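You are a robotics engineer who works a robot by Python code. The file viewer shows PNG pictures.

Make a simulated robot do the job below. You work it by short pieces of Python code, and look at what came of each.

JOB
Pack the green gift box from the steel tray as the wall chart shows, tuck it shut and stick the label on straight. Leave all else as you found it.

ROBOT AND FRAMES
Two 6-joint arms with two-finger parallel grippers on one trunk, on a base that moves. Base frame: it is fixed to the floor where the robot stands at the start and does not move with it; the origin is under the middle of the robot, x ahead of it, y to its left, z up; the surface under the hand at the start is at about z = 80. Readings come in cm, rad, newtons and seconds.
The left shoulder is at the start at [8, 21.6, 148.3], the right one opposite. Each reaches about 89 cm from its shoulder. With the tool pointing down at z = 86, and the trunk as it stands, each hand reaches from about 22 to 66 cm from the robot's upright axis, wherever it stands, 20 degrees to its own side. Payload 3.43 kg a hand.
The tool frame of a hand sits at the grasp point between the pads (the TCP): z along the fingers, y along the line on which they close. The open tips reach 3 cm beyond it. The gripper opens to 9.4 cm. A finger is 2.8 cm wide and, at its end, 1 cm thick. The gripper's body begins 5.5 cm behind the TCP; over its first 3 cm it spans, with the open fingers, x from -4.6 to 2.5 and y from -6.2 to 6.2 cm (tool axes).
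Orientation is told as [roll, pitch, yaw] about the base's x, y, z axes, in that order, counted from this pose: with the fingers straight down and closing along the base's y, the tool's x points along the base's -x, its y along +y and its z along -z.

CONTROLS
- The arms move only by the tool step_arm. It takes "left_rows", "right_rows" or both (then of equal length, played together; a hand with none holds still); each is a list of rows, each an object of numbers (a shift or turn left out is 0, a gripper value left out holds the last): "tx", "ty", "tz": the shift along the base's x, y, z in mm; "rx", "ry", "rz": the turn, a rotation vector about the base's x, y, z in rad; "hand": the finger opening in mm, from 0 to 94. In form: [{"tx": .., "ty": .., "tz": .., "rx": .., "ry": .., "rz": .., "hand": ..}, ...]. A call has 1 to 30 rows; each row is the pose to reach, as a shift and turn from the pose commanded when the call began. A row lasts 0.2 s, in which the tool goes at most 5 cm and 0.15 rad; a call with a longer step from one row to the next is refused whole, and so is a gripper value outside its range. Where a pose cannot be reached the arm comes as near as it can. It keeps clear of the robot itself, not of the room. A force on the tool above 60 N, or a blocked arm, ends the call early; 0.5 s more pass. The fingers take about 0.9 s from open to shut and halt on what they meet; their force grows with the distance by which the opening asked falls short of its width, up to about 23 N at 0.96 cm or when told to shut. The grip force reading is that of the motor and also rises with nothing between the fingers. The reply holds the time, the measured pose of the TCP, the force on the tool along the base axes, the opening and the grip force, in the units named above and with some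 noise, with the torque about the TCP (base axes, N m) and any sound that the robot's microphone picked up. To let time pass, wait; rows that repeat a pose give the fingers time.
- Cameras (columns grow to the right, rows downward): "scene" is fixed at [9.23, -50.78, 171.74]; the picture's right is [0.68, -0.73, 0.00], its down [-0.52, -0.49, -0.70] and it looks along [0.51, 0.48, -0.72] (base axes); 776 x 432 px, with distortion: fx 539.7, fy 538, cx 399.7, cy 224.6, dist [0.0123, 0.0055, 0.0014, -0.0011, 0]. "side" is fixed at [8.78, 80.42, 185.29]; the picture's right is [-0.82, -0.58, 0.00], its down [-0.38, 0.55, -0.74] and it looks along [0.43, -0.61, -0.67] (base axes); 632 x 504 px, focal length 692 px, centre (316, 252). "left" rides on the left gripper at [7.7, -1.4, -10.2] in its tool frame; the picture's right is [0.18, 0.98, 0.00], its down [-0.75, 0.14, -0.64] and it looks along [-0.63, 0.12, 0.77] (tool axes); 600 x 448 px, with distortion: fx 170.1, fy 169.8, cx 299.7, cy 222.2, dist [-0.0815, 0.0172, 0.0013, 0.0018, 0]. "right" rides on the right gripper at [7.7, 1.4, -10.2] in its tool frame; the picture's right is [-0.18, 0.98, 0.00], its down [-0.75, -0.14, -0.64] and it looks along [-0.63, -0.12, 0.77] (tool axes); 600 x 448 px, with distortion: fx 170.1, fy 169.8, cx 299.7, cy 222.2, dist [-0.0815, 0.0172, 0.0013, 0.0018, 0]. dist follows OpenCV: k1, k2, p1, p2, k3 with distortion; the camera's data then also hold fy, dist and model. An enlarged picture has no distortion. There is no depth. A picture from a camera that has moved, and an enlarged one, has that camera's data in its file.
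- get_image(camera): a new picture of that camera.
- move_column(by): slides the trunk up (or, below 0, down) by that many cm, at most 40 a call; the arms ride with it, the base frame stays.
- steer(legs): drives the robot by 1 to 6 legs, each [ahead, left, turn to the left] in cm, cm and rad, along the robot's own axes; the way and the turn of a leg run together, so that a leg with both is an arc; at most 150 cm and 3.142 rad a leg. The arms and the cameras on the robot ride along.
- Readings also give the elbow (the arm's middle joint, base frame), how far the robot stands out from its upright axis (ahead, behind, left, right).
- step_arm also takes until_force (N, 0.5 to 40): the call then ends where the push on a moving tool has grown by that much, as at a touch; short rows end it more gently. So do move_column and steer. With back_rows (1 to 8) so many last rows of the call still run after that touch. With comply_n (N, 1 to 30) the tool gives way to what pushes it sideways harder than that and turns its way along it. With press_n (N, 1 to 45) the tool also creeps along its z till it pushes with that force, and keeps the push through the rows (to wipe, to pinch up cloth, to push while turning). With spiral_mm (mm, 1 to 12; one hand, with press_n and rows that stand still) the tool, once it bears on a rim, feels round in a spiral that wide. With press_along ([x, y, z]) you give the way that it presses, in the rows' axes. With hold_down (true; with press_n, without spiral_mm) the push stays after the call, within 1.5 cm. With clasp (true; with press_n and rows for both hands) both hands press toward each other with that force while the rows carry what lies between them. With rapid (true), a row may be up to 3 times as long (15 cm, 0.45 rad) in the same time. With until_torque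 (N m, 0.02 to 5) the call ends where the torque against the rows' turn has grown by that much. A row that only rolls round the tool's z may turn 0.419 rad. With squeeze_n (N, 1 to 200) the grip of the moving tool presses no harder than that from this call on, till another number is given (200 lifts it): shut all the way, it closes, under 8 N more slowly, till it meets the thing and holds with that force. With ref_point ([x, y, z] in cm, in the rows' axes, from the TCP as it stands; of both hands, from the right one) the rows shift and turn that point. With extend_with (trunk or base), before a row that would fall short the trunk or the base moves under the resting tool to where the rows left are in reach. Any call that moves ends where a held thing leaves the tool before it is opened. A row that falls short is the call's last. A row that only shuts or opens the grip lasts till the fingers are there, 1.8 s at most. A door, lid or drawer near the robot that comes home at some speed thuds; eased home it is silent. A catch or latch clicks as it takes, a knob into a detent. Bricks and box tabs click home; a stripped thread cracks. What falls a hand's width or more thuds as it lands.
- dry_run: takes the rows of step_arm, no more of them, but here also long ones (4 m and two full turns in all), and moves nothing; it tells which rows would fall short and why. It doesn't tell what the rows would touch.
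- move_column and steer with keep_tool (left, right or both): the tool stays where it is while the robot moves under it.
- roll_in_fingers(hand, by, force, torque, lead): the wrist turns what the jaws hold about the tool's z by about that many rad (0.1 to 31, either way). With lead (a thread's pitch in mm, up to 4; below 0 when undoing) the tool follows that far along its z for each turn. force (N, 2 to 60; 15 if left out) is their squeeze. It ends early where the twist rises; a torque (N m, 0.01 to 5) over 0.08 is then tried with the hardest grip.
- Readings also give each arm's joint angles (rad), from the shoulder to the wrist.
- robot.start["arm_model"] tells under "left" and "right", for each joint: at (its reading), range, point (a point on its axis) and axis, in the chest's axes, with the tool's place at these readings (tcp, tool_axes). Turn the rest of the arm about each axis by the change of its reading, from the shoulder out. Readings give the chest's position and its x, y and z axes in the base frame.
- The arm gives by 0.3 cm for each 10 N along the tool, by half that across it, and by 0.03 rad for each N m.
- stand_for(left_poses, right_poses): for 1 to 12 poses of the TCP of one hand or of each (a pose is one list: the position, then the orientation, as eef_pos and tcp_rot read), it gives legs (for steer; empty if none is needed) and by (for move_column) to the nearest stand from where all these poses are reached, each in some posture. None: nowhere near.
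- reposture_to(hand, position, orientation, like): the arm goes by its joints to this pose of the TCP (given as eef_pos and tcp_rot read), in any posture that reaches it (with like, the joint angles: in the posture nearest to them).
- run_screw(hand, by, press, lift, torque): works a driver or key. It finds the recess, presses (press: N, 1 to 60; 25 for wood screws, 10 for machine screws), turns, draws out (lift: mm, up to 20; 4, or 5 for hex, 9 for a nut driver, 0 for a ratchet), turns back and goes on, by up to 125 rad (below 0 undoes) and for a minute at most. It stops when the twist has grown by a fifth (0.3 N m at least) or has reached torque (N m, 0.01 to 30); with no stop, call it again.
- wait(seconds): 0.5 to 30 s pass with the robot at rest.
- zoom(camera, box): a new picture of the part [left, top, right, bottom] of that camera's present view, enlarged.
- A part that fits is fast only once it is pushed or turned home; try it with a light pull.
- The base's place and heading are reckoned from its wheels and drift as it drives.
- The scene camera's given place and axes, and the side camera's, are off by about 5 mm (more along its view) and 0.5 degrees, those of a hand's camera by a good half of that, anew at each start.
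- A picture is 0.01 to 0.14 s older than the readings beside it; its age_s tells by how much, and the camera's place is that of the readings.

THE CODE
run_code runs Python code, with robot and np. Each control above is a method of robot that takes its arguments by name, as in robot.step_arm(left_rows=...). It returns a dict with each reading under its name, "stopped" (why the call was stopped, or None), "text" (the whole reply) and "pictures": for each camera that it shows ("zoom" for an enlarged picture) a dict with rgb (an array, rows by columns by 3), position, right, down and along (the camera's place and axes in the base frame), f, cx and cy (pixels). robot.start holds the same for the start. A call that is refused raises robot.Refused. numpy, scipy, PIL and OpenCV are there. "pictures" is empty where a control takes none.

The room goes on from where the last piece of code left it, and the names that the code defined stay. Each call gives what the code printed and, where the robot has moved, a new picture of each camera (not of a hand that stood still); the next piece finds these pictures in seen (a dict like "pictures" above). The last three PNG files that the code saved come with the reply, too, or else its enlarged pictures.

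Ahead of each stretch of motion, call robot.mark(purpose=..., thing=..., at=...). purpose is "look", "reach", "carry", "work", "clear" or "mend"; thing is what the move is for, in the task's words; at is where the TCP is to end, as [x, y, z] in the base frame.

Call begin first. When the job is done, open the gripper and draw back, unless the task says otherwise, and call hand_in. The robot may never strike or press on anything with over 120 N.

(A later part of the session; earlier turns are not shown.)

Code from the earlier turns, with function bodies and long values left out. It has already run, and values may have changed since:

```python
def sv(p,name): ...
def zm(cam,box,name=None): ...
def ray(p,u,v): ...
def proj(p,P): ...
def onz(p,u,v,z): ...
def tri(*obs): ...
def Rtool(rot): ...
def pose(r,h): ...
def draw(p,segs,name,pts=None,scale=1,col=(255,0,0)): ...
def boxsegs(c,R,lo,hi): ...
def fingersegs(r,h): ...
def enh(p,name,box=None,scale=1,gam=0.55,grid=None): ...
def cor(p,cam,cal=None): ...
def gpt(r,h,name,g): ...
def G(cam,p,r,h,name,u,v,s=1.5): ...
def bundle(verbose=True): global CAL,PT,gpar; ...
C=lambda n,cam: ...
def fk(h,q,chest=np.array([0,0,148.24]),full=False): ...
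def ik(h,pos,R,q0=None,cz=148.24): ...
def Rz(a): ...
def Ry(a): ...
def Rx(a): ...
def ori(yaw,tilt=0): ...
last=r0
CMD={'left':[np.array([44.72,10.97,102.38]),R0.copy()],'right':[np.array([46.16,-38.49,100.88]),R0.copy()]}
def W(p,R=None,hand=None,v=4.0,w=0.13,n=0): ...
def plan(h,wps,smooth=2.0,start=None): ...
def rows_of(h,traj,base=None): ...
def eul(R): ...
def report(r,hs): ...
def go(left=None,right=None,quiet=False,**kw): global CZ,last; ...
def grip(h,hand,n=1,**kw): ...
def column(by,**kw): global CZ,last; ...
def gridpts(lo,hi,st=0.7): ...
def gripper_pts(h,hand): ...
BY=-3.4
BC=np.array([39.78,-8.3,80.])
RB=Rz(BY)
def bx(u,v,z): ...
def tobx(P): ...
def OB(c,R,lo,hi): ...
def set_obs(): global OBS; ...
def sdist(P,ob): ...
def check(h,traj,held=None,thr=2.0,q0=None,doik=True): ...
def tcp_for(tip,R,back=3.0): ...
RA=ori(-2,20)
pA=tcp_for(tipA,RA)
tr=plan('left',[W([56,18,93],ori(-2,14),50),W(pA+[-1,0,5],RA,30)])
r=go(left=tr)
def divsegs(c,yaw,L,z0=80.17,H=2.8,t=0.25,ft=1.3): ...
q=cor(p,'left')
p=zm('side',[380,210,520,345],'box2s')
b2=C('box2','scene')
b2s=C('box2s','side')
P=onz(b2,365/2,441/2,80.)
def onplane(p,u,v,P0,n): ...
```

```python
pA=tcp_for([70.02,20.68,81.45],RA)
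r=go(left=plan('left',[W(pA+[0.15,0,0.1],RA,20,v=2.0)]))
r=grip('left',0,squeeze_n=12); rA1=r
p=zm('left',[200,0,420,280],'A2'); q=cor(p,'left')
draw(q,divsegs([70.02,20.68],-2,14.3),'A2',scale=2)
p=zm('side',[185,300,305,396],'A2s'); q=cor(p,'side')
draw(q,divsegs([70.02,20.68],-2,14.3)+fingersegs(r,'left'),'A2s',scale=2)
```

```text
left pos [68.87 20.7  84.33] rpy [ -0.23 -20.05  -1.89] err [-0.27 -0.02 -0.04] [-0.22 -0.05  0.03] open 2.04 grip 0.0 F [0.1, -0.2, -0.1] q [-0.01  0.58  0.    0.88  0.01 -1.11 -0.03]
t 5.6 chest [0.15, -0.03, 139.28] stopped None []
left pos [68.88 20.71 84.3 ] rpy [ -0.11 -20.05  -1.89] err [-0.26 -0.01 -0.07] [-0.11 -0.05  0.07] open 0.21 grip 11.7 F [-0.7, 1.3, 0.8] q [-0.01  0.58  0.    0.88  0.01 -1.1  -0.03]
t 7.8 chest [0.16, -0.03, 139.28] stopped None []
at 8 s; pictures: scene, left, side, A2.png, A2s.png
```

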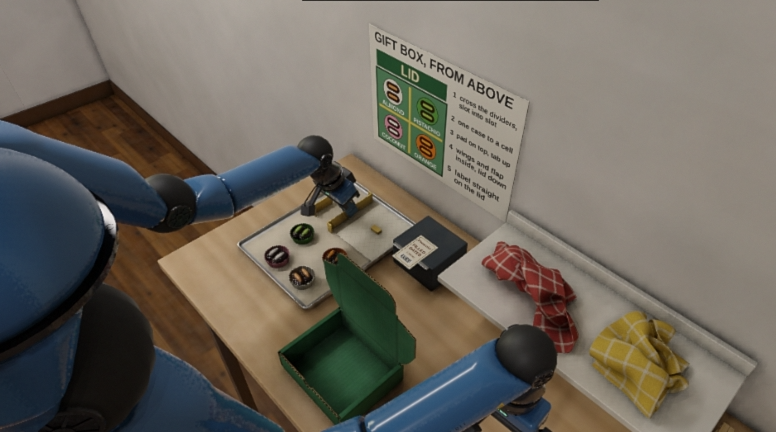

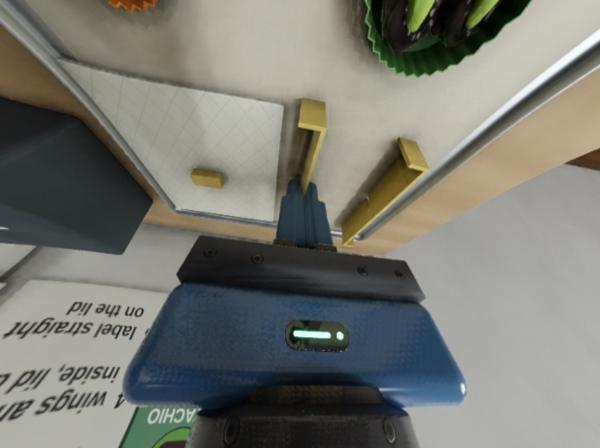

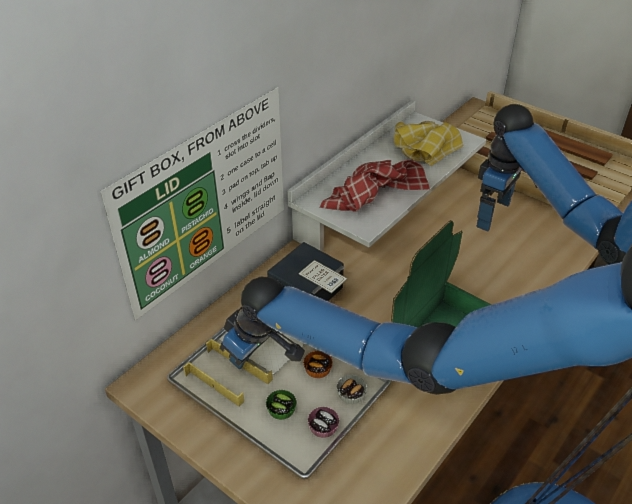

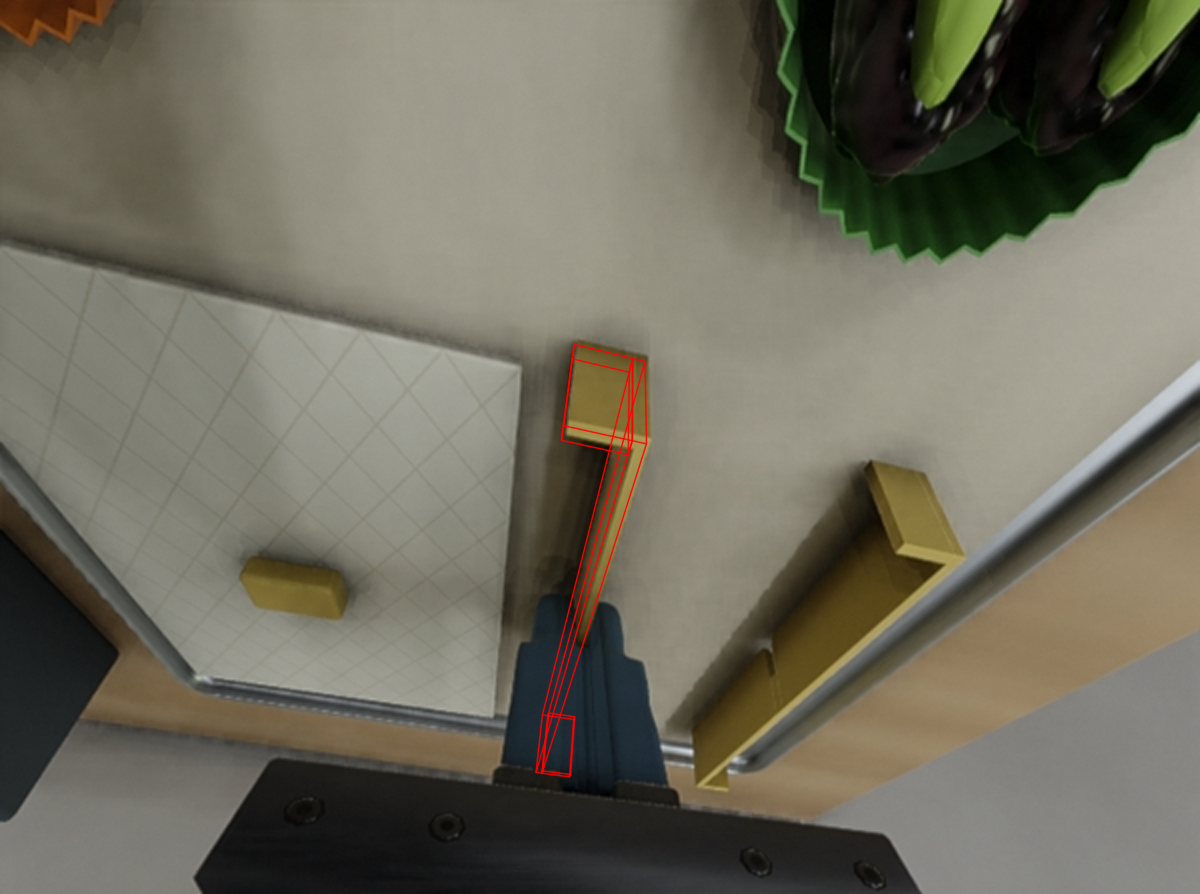

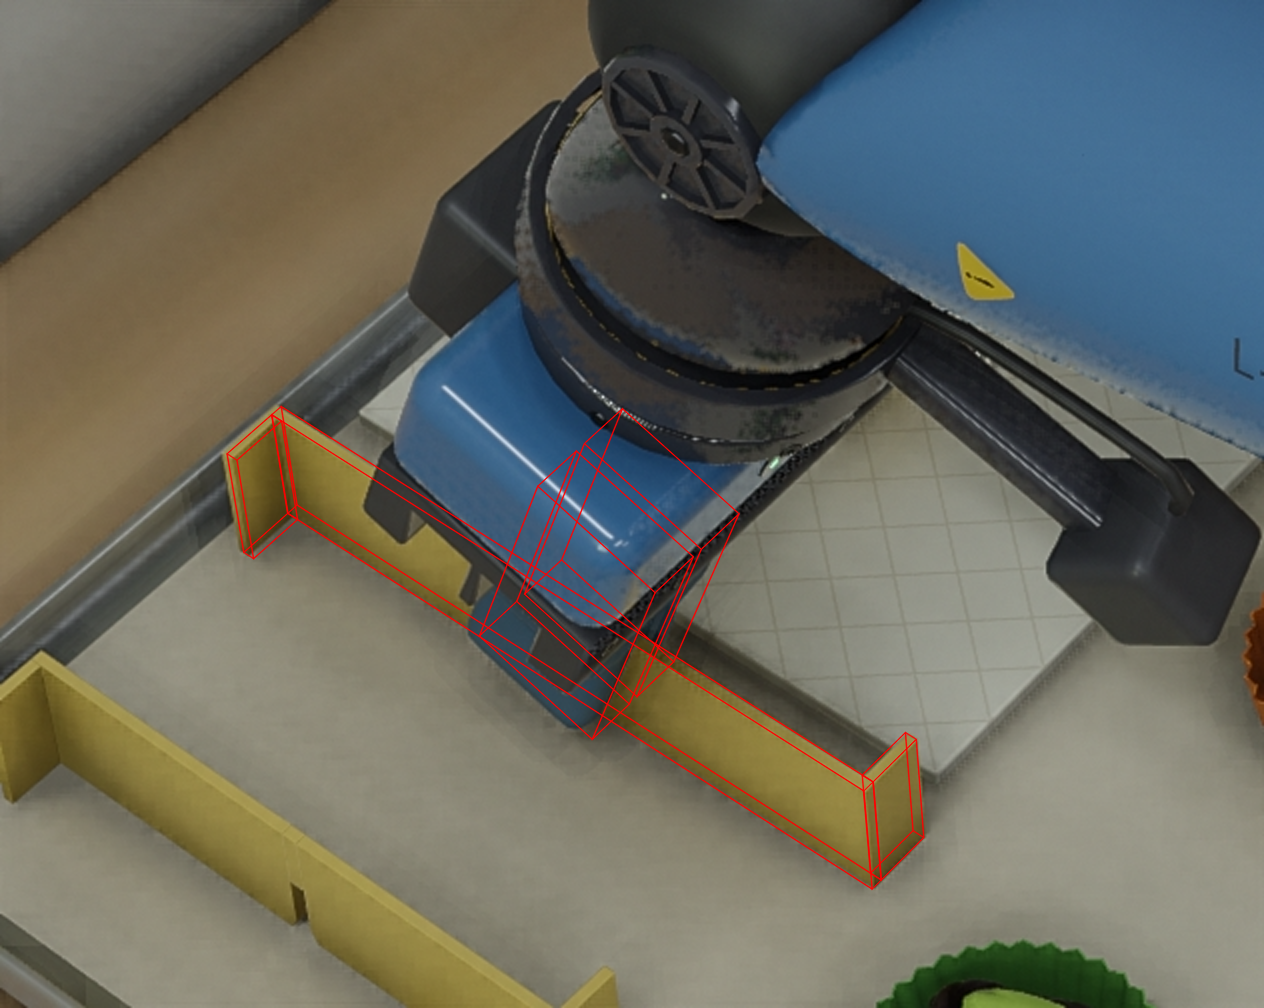

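```python
def sync(h,r=None):
    CMD[h]=list(pose(r or last,h))
CMD['left'][0]=CMD['left'][0]+[-0.25,0,-0.07]
def attach(r,h,c,R):
    p,Rt=pose(r,h); return (Rt.T@(np.array(c)-p),Rt.T@R)
def tool_for(att,c,R):
    Rt=R@att[1].T; return np.array(c)-Rt@att[0],Rt
attA=attach(rA1,'left',[70.02,20.70,80.17],Rz(-1.9))
heldA=gridpts([-7.15,-1.3,0],[7.15,1.3,2.8])@attA[1].T+attA[0]
pt,Rt=tool_for(attA,bx(0.1,0,80.32),Rz(BY-90)); print(pt,eul(Rt))
p0=CMD['left'][0]
tr=plan('left',[W(p0+[-1,0,6.5],v=3),W([50,19,92],Rz(-45)@RA),W([39.5,8,91.5],Rt),W(pt+[-0.3,2,6.6]),W(pt+[0,0,5.6],v=2)])
check('left',tr,heldA)
robot.mark(purpose='carry',thing='divider with the slot up',at=list(map(float,pt)))
```

```text
[39.92 -7.17 84.45] [ -0.11 -20.05 -93.39]
21 rows; close: {('fing', 'table'): (np.float64(1.62), 0), ('held', 'table'): (np.float64(0.78), 0), ('held', 'wings'): (np.float64(1.67), 12), ('held', 'wallL'): (np.float64(1.16), 19), ('body', 'lid'): (np.float64(1.51), 20), ('body', 'wings'): (np.float64(1.51), 20), ('held', 'wallR'): (np.float64(1.25), 20)} ik 0.0 maxdq 0.14 [-0.59  0.11  0.    1.76  0.3  -1.68 -0.98]
at 8 s; pictures: none, as the robot has not moved
```

```python
tr=plan('left',[W(p0+[-1,0,6.5],v=3),W([49,20,92],Rz(-45)@RA),W([39.2,9,91.5],Rt),W(pt+[-0.3,2,6.6]),W(pt+[0,0,5.6],v=2)])
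r=go(left=tr); rA2=r
def boxmodel(z1=85.08):
    c=BC*[1,1,0]
    return boxsegs(c,RB,[-6.9,-8.1,80.3],[6.95,8.1,z1])+[(bx(-7.2,8.9,z1),bx(7.2,8.9,z1)),(bx(-7.2,-8.9,z1),bx(7.2,-8.9,z1))]
def heldsegs(r,h,att,L):
    p,R=pose(r,h); c=p+R@att[0]; Ro=R@att[1]
    return [(c+Ro@a,c+Ro@b) for a,b in divsegs([0,0],0,L,z0=0)]
p=zm('left',[130,40,470,294],'A3'); q=cor(p,'left'); q['rgb']=(255*(q['rgb']/255.)**.6).astype(np.uint8)
draw(q,boxmodel()+heldsegs(r,'left',attA,14.3),'A3',scale=2)
p=zm('scene',[265,300,425,432],'A3s'); q=cor(p,'scene'); q['rgb']=(255*(q['rgb']/255.)**.6).astype(np.uint8)
draw(q,boxmodel()+heldsegs(r,'left',attA,14.3),'A3s',scale=2)
```

```text
left pos [40.05 -6.99 90.19] rpy [ -0.29 -20.05 -93.28] err [0.13 0.18 0.14] [0.01 0.16 0.05] open 0.21 grip 12.2 F [0.0, -1.0, 0.5] q [-0.58  0.11  0.    1.76  0.31 -1.68 -0.98]
t 12.7 chest [0.14, -0.03, 139.28] stopped None []
at 13 s; pictures: scene, left, side, A3.png, A3s.png
```

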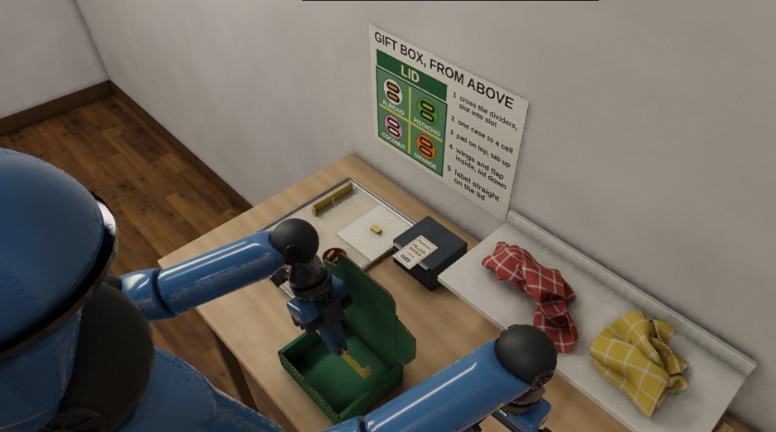

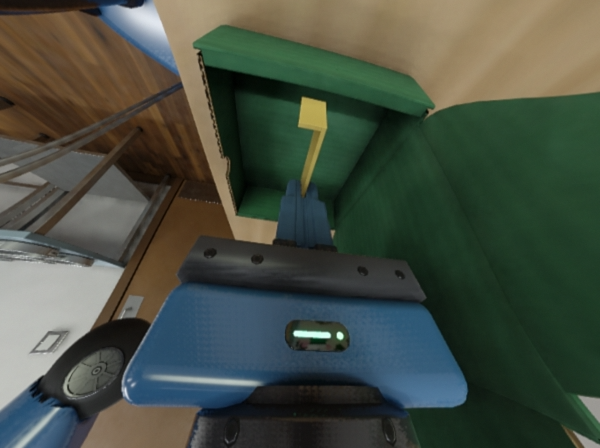

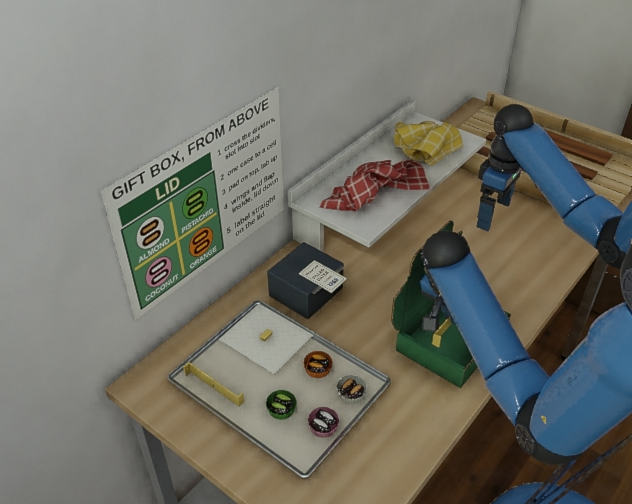

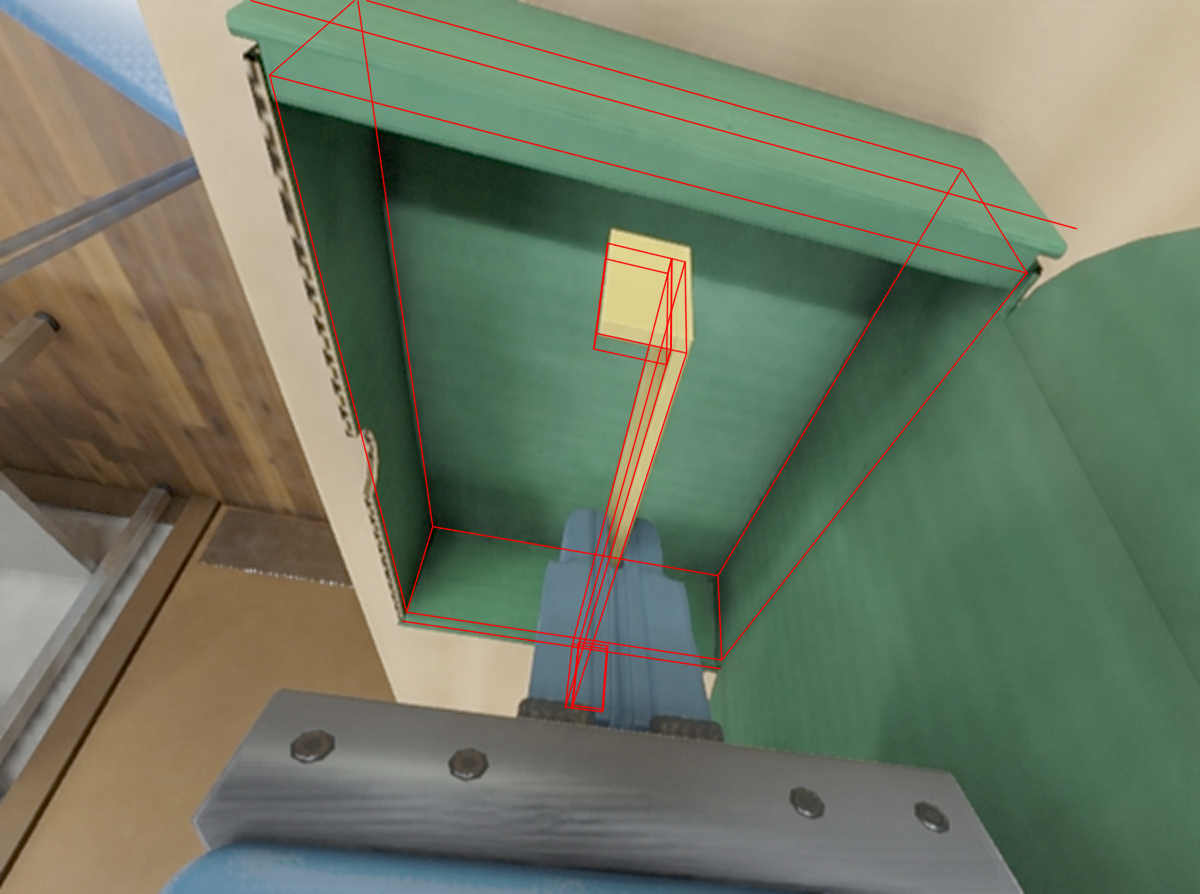

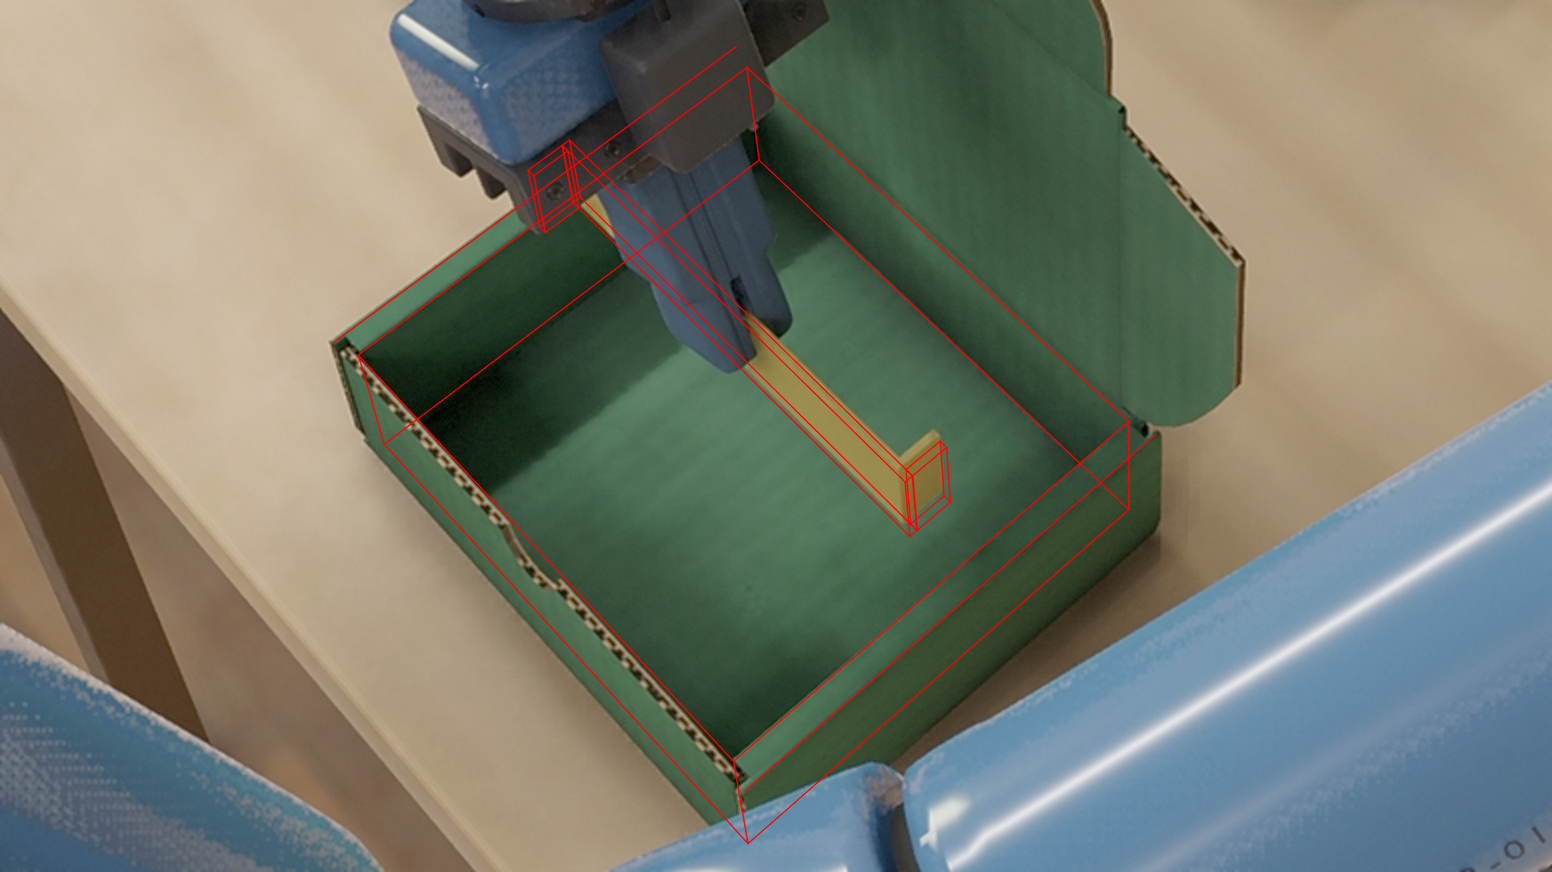

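```python
a3=C('A3','left')
for n,uv in dict(FLo=(228,18),BLo=(1066,246),FLi=(278,104),BLi=(1018,290),FRo=(402,623),FRi=(407,613),notchL=(357,433),notchR=(372,497)).items():
    print(n,[tobx(onz(a3,uv[0]/2,uv[1]/2,z)) for z in(84.9,85.1)])
print('floor',[tobx(onz(a3,u/2,v/2,80.3)) for u,v in[(434,527),(716,573),(386,200)]])
print(tobx(tri((a3,114,9),(b2,331/2,342/2))[0]),tobx(tri((a3,533,123),(b2,737/2,47/2))[0]),tobx(tri((a3,201,311.5),(b2,746/2,796/2))[0]))
print(tobx(tri((a3,357/2,433/2),(b2,507/2,524/2))[0]),tobx(tri((a3,372/2,497/2),(b2,560/2,582/2))[0]))
p,R=pose(r,'left'); cA=p+R@attA[0]; print('A centre',tobx(cA))
print('near corner',tobx(onz(a3,692/2,340/2,cA[2]+2.8)),'far corner',tobx(onz(C('A3s','scene'),903/2,467/2,cA[2]+2.8)))
```

```text
FLo [array([-7.4 ,  8.58, 84.9 ]), array([-7.3 ,  8.64, 85.1 ])]
BLo [array([ 7.41,  8.57, 84.9 ]), array([ 7.27,  8.63, 85.1 ])]
FLi [array([-6.95,  7.68, 84.9 ]), array([-6.86,  7.75, 85.1 ])]
BLi [array([ 7.19,  7.73, 84.9 ]), array([ 7.05,  7.8 , 85.1 ])]
FRo [array([-7.29, -9.46, 84.9 ]), array([-7.19, -9.1 , 85.1 ])]
FRi [array([-6.95, -8.53, 84.9 ]), array([-6.85, -8.19, 85.1 ])]
notchL [array([-7.08,  0.83, 84.9 ]), array([-6.98,  1.01, 85.1 ])]
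notchR [array([-7.13, -1.67, 84.9 ]), array([-7.03, -1.45, 85.1 ])]
floor [array([-6.8 , -8.17, 80.3 ]), array([ 6.86, -7.99, 80.3 ]), array([-6.88,  4.59, 80.3 ])]
[-7.23  8.73 85.32] [ 7.12  8.69 85.31] [-7.22 -9.08 85.1 ]
[-7.01  1.06 85.13] [-7.03 -1.28 85.22]
A centre [ 0.21  0.18 86.06]
near corner [ 0.37  7.54 88.86] far corner [ 0.34 -6.64 88.86]
at 13 s; pictures: none, as the robot has not moved
```

```python
BC=bx(0,-0.15,80); set_obs()
d=RB@np.array([-0.02,-0.55,0])
p0=CMD['left'][0]
r=go(left=plan('left',[W(p0+d+[0,0,-1.5],v=2.5),W(p0+d+[0,0,-5.0],v=2.5),W(p0+d+[0,0,-5.72],v=0.6)])+[(p0+d+[0,0,-5.72],CMD['left'][1],0)]*2)
p,R=pose(r,'left'); cA=p+R@attA[0]; print('A centre',tobx(cA)); rA3=r
def boxmodel(z1=85.1):
    c=BC*[1,1,0]
    return boxsegs(c,RB,[-6.87,-8.0,80.3],[6.95,8.0,z1])+[(bx(-7.2,8.88,z1),bx(7.2,8.88,z1)),(bx(-7.2,-8.88,z1),bx(7.2,-8.88,z1))]
def view(cam,box,name,segs=(),scale=2,gam=.6,pts=None):
    p=zm(cam,box,name); q=cor(p,cam); q2=dict(q); q2['rgb']=(255*(q['rgb']/255.)**gam).astype(np.uint8)
    draw(q2,segs,name,scale=scale,pts=pts); return q
a4=view('scene',[265,300,425,432],'A4s',boxmodel()+heldsegs(r,'left',attA,14.3))
```

```text
left pos [40.06 -7.86 84.32] rpy [ -0.29 -20.05 -93.28] err [ 0.19 -0.15 -0.01] [0.01 0.16 0.05] open 0.21 grip 12.0 F [-0.4, 0.3, -0.9] q [-0.6   0.11  0.    1.58  0.3  -1.51 -1.02]
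t 14.4 chest [0.15, -0.03, 139.28] stopped None []
A centre [ 0.27 -0.53 80.19]
at 14 s; pictures: scene, left, side, A4s.png
```

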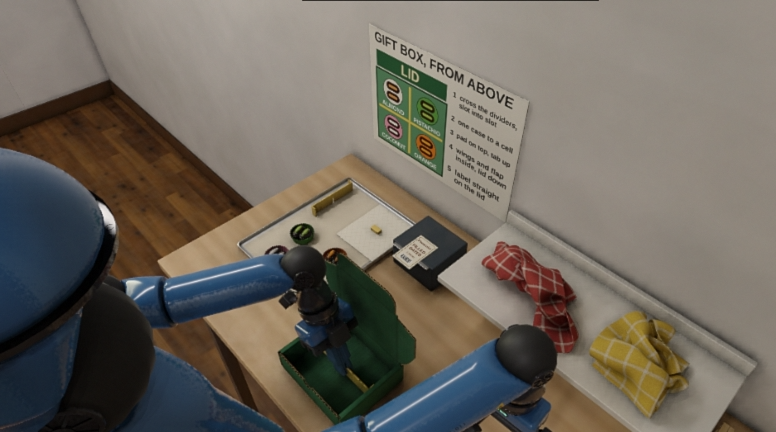

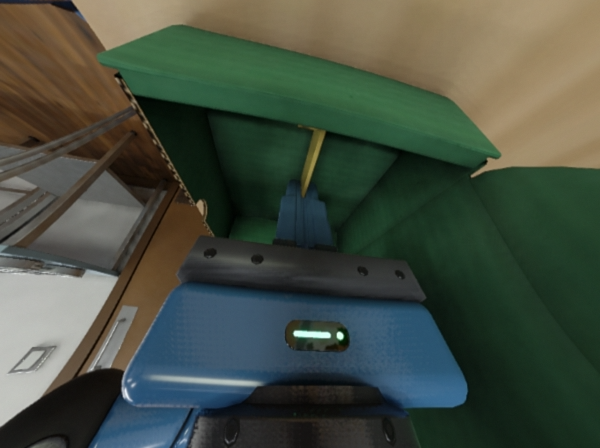

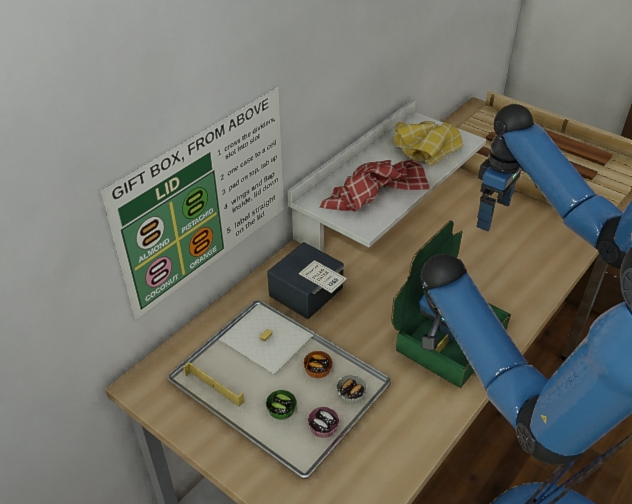

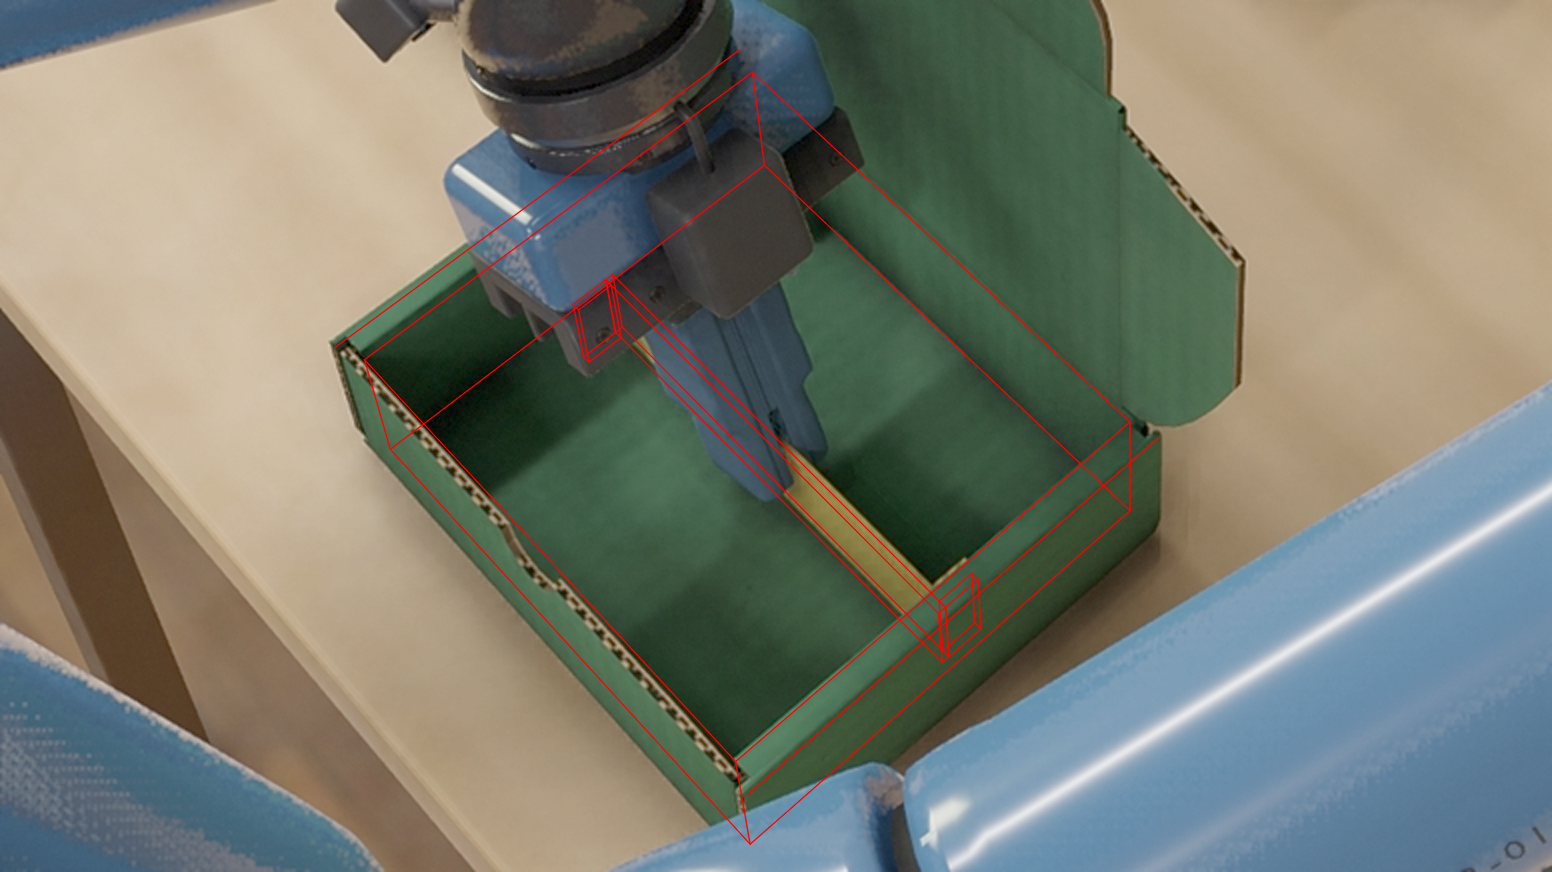

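```python
robot.mark(purpose='clear',thing='divider with the slot up',at=list(map(float,CMD['left'][0]+[0,0,6])))
r=grip('left',18,n=1)
RBd=ori(-2.2,20); cB=np.array([70.41,27.5,80.17]); pB=tcp_for(cB+Rz(-2.2)@[-2.0,0,1.45],RBd)
robot.mark(purpose='reach',thing='divider with the slot down',at=list(map(float,pB)))
p0=CMD['left'][0]
tr=plan('left',[W(p0+[-0.3,0.5,7],v=3),W([39,9,92],hand=24),W([49,21,92],ori(-45,20)),W(pB+[-1,0,4],RBd,26)])
check('left',tr)
r=go(left=tr); rB0=r
b1=view('left',[200,70,420,234],'B1',divsegs([70.41,27.5],-2.2,12.7))
a5=view('scene',[285,320,405,415],'A5s',boxmodel())
```

```text
left pos [40.08 -7.87 84.29] rpy [ -0.4  -20.05 -93.11] err [ 0.21 -0.16 -0.04] [0.02 0.27 0.19] open 1.82 grip 0.1 F [-0.4, -0.5, 0.2] q [-0.6   0.11  0.    1.58  0.3  -1.5  -1.02]
t 15.2 chest [0.15, -0.03, 139.28] stopped None []
21 rows; close: {('fing', 'table'): (np.float64(1.64), 0), ('body', 'lid'): (np.float64(1.56), 0), ('body', 'wings'): (np.float64(1.56), 0)} ik 0.0 maxdq 0.14 [ 0.12  0.47  0.    1.18  0.06 -1.31 -0.17]
left pos [66.64 27.65 88.56] rpy [  0.06 -20.28  -2.29] err [0.25 0.03 0.12] [ 0.04 -0.28 -0.07] open 2.62 grip 0.1 F [0.3, -0.2, -0.3] q [ 0.12  0.48  0.    1.18  0.06 -1.31 -0.17]
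t 20.4 chest [0.16, -0.03, 139.28] stopped None []
at 20 s; pictures: scene, left, side, B1.png, A5s.png
```

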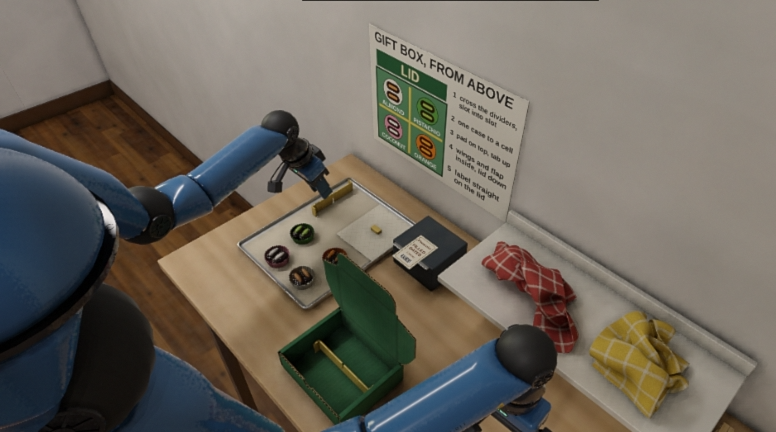

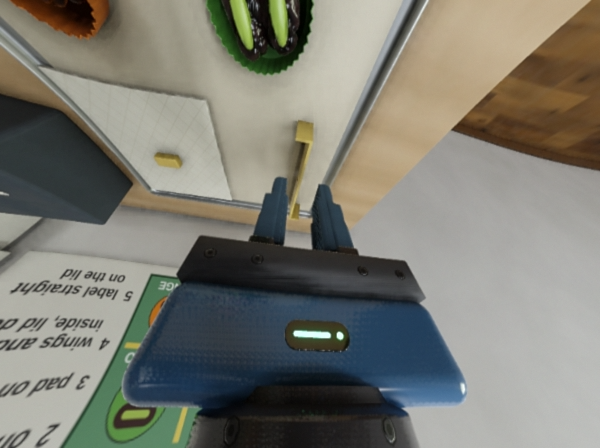

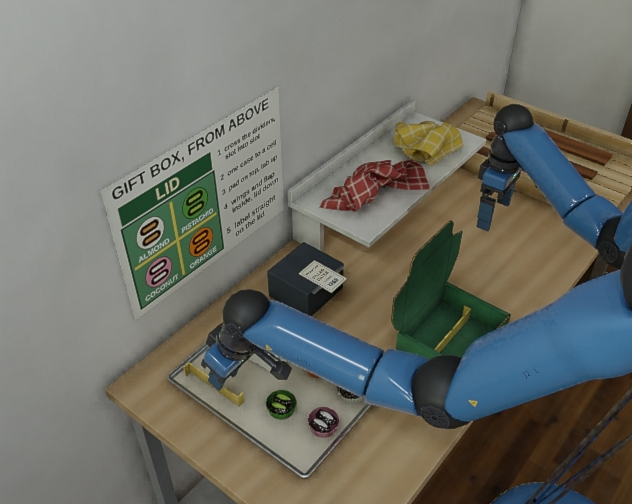

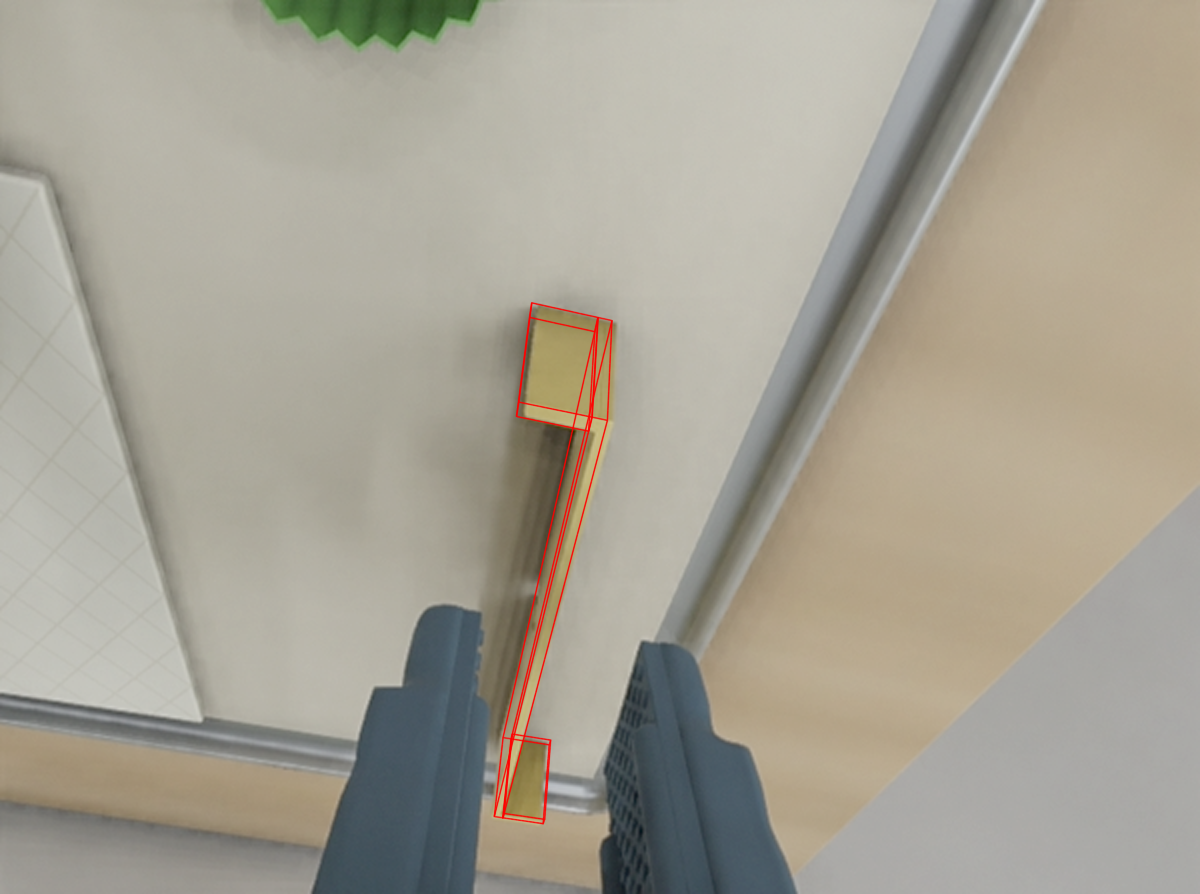

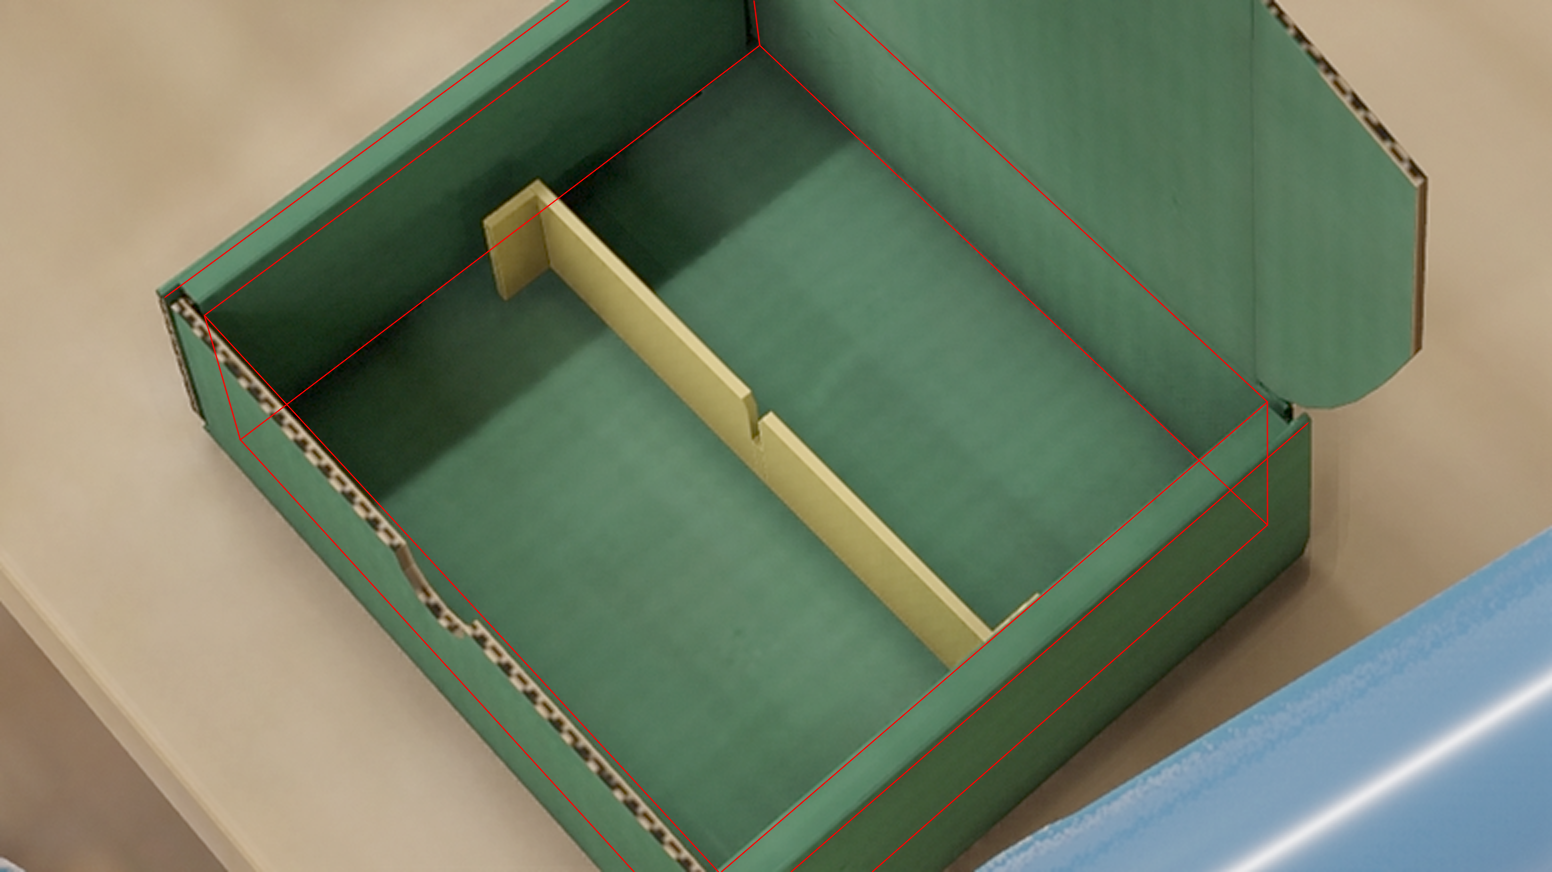

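```python
a6=view('side',[415,290,495,360],'A6s',scale=1)
CMD['left'][0]=CMD['left'][0]+[0.2,0,0.06]
pB=tcp_for(np.array([70.41,27.55,80.17])+Rz(-2.2)@[-2.0,0,1.45],RBd)
r=go(left=plan('left',[W(pB,RBd,18,v=2.0)]))
r=grip('left',0,squeeze_n=12); rB1=r
b2_=view('left',[200,70,420,234],'B2',divsegs([70.41,27.55],-2.2,12.7))
b3_=view('side',[175,345,260,413],'B3',divsegs([70.41,27.55],-2.2,12.7),gam=.9)
for uv in [(538,180),(484,220),(748,390),(771,412),(1036,594),(742,398),(765,419)]: print(uv,tobx(onz(a5,uv[0]/2,uv[1]/2,83.1)))
```

```text
left pos [67.54 27.72 84.53] rpy [  0.06 -20.11  -2.29] err [0.15 0.05 0.09] [ 0.05 -0.11 -0.07] open 2.19 grip 0.0 F [0.1, 0.2, -0.2] q [ 0.12  0.53  0.    0.96  0.06 -1.15 -0.18]
t 22.2 chest [0.16, -0.02, 139.28] stopped None []
left pos [67.43 27.68 84.51] rpy [  0.06 -20.11  -2.29] err [0.04 0.01 0.07] [ 0.05 -0.11 -0.07] open 0.15 grip 22.8 F [0.0, -0.5, -0.3] q [ 0.12  0.53  0.    0.97  0.06 -1.15 -0.18]
t 23.5 chest [0.16, -0.02, 139.28] stopped None []
(538, 180) [ 0.45  7.   83.1 ]
(484, 220) [-0.94  7.02 83.1 ]
(748, 390) [ 0.45  0.22 83.1 ]
(771, 412) [ 0.47 -0.48 83.1 ]
(1036, 594) [ 1.63 -7.08 83.1 ]
(742, 398) [ 0.25  0.17 83.1 ]
(765, 419) [ 0.28 -0.51 83.1 ]
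at 23 s; pictures: scene, left, side, A6s.png, B2.png, B3.png
```

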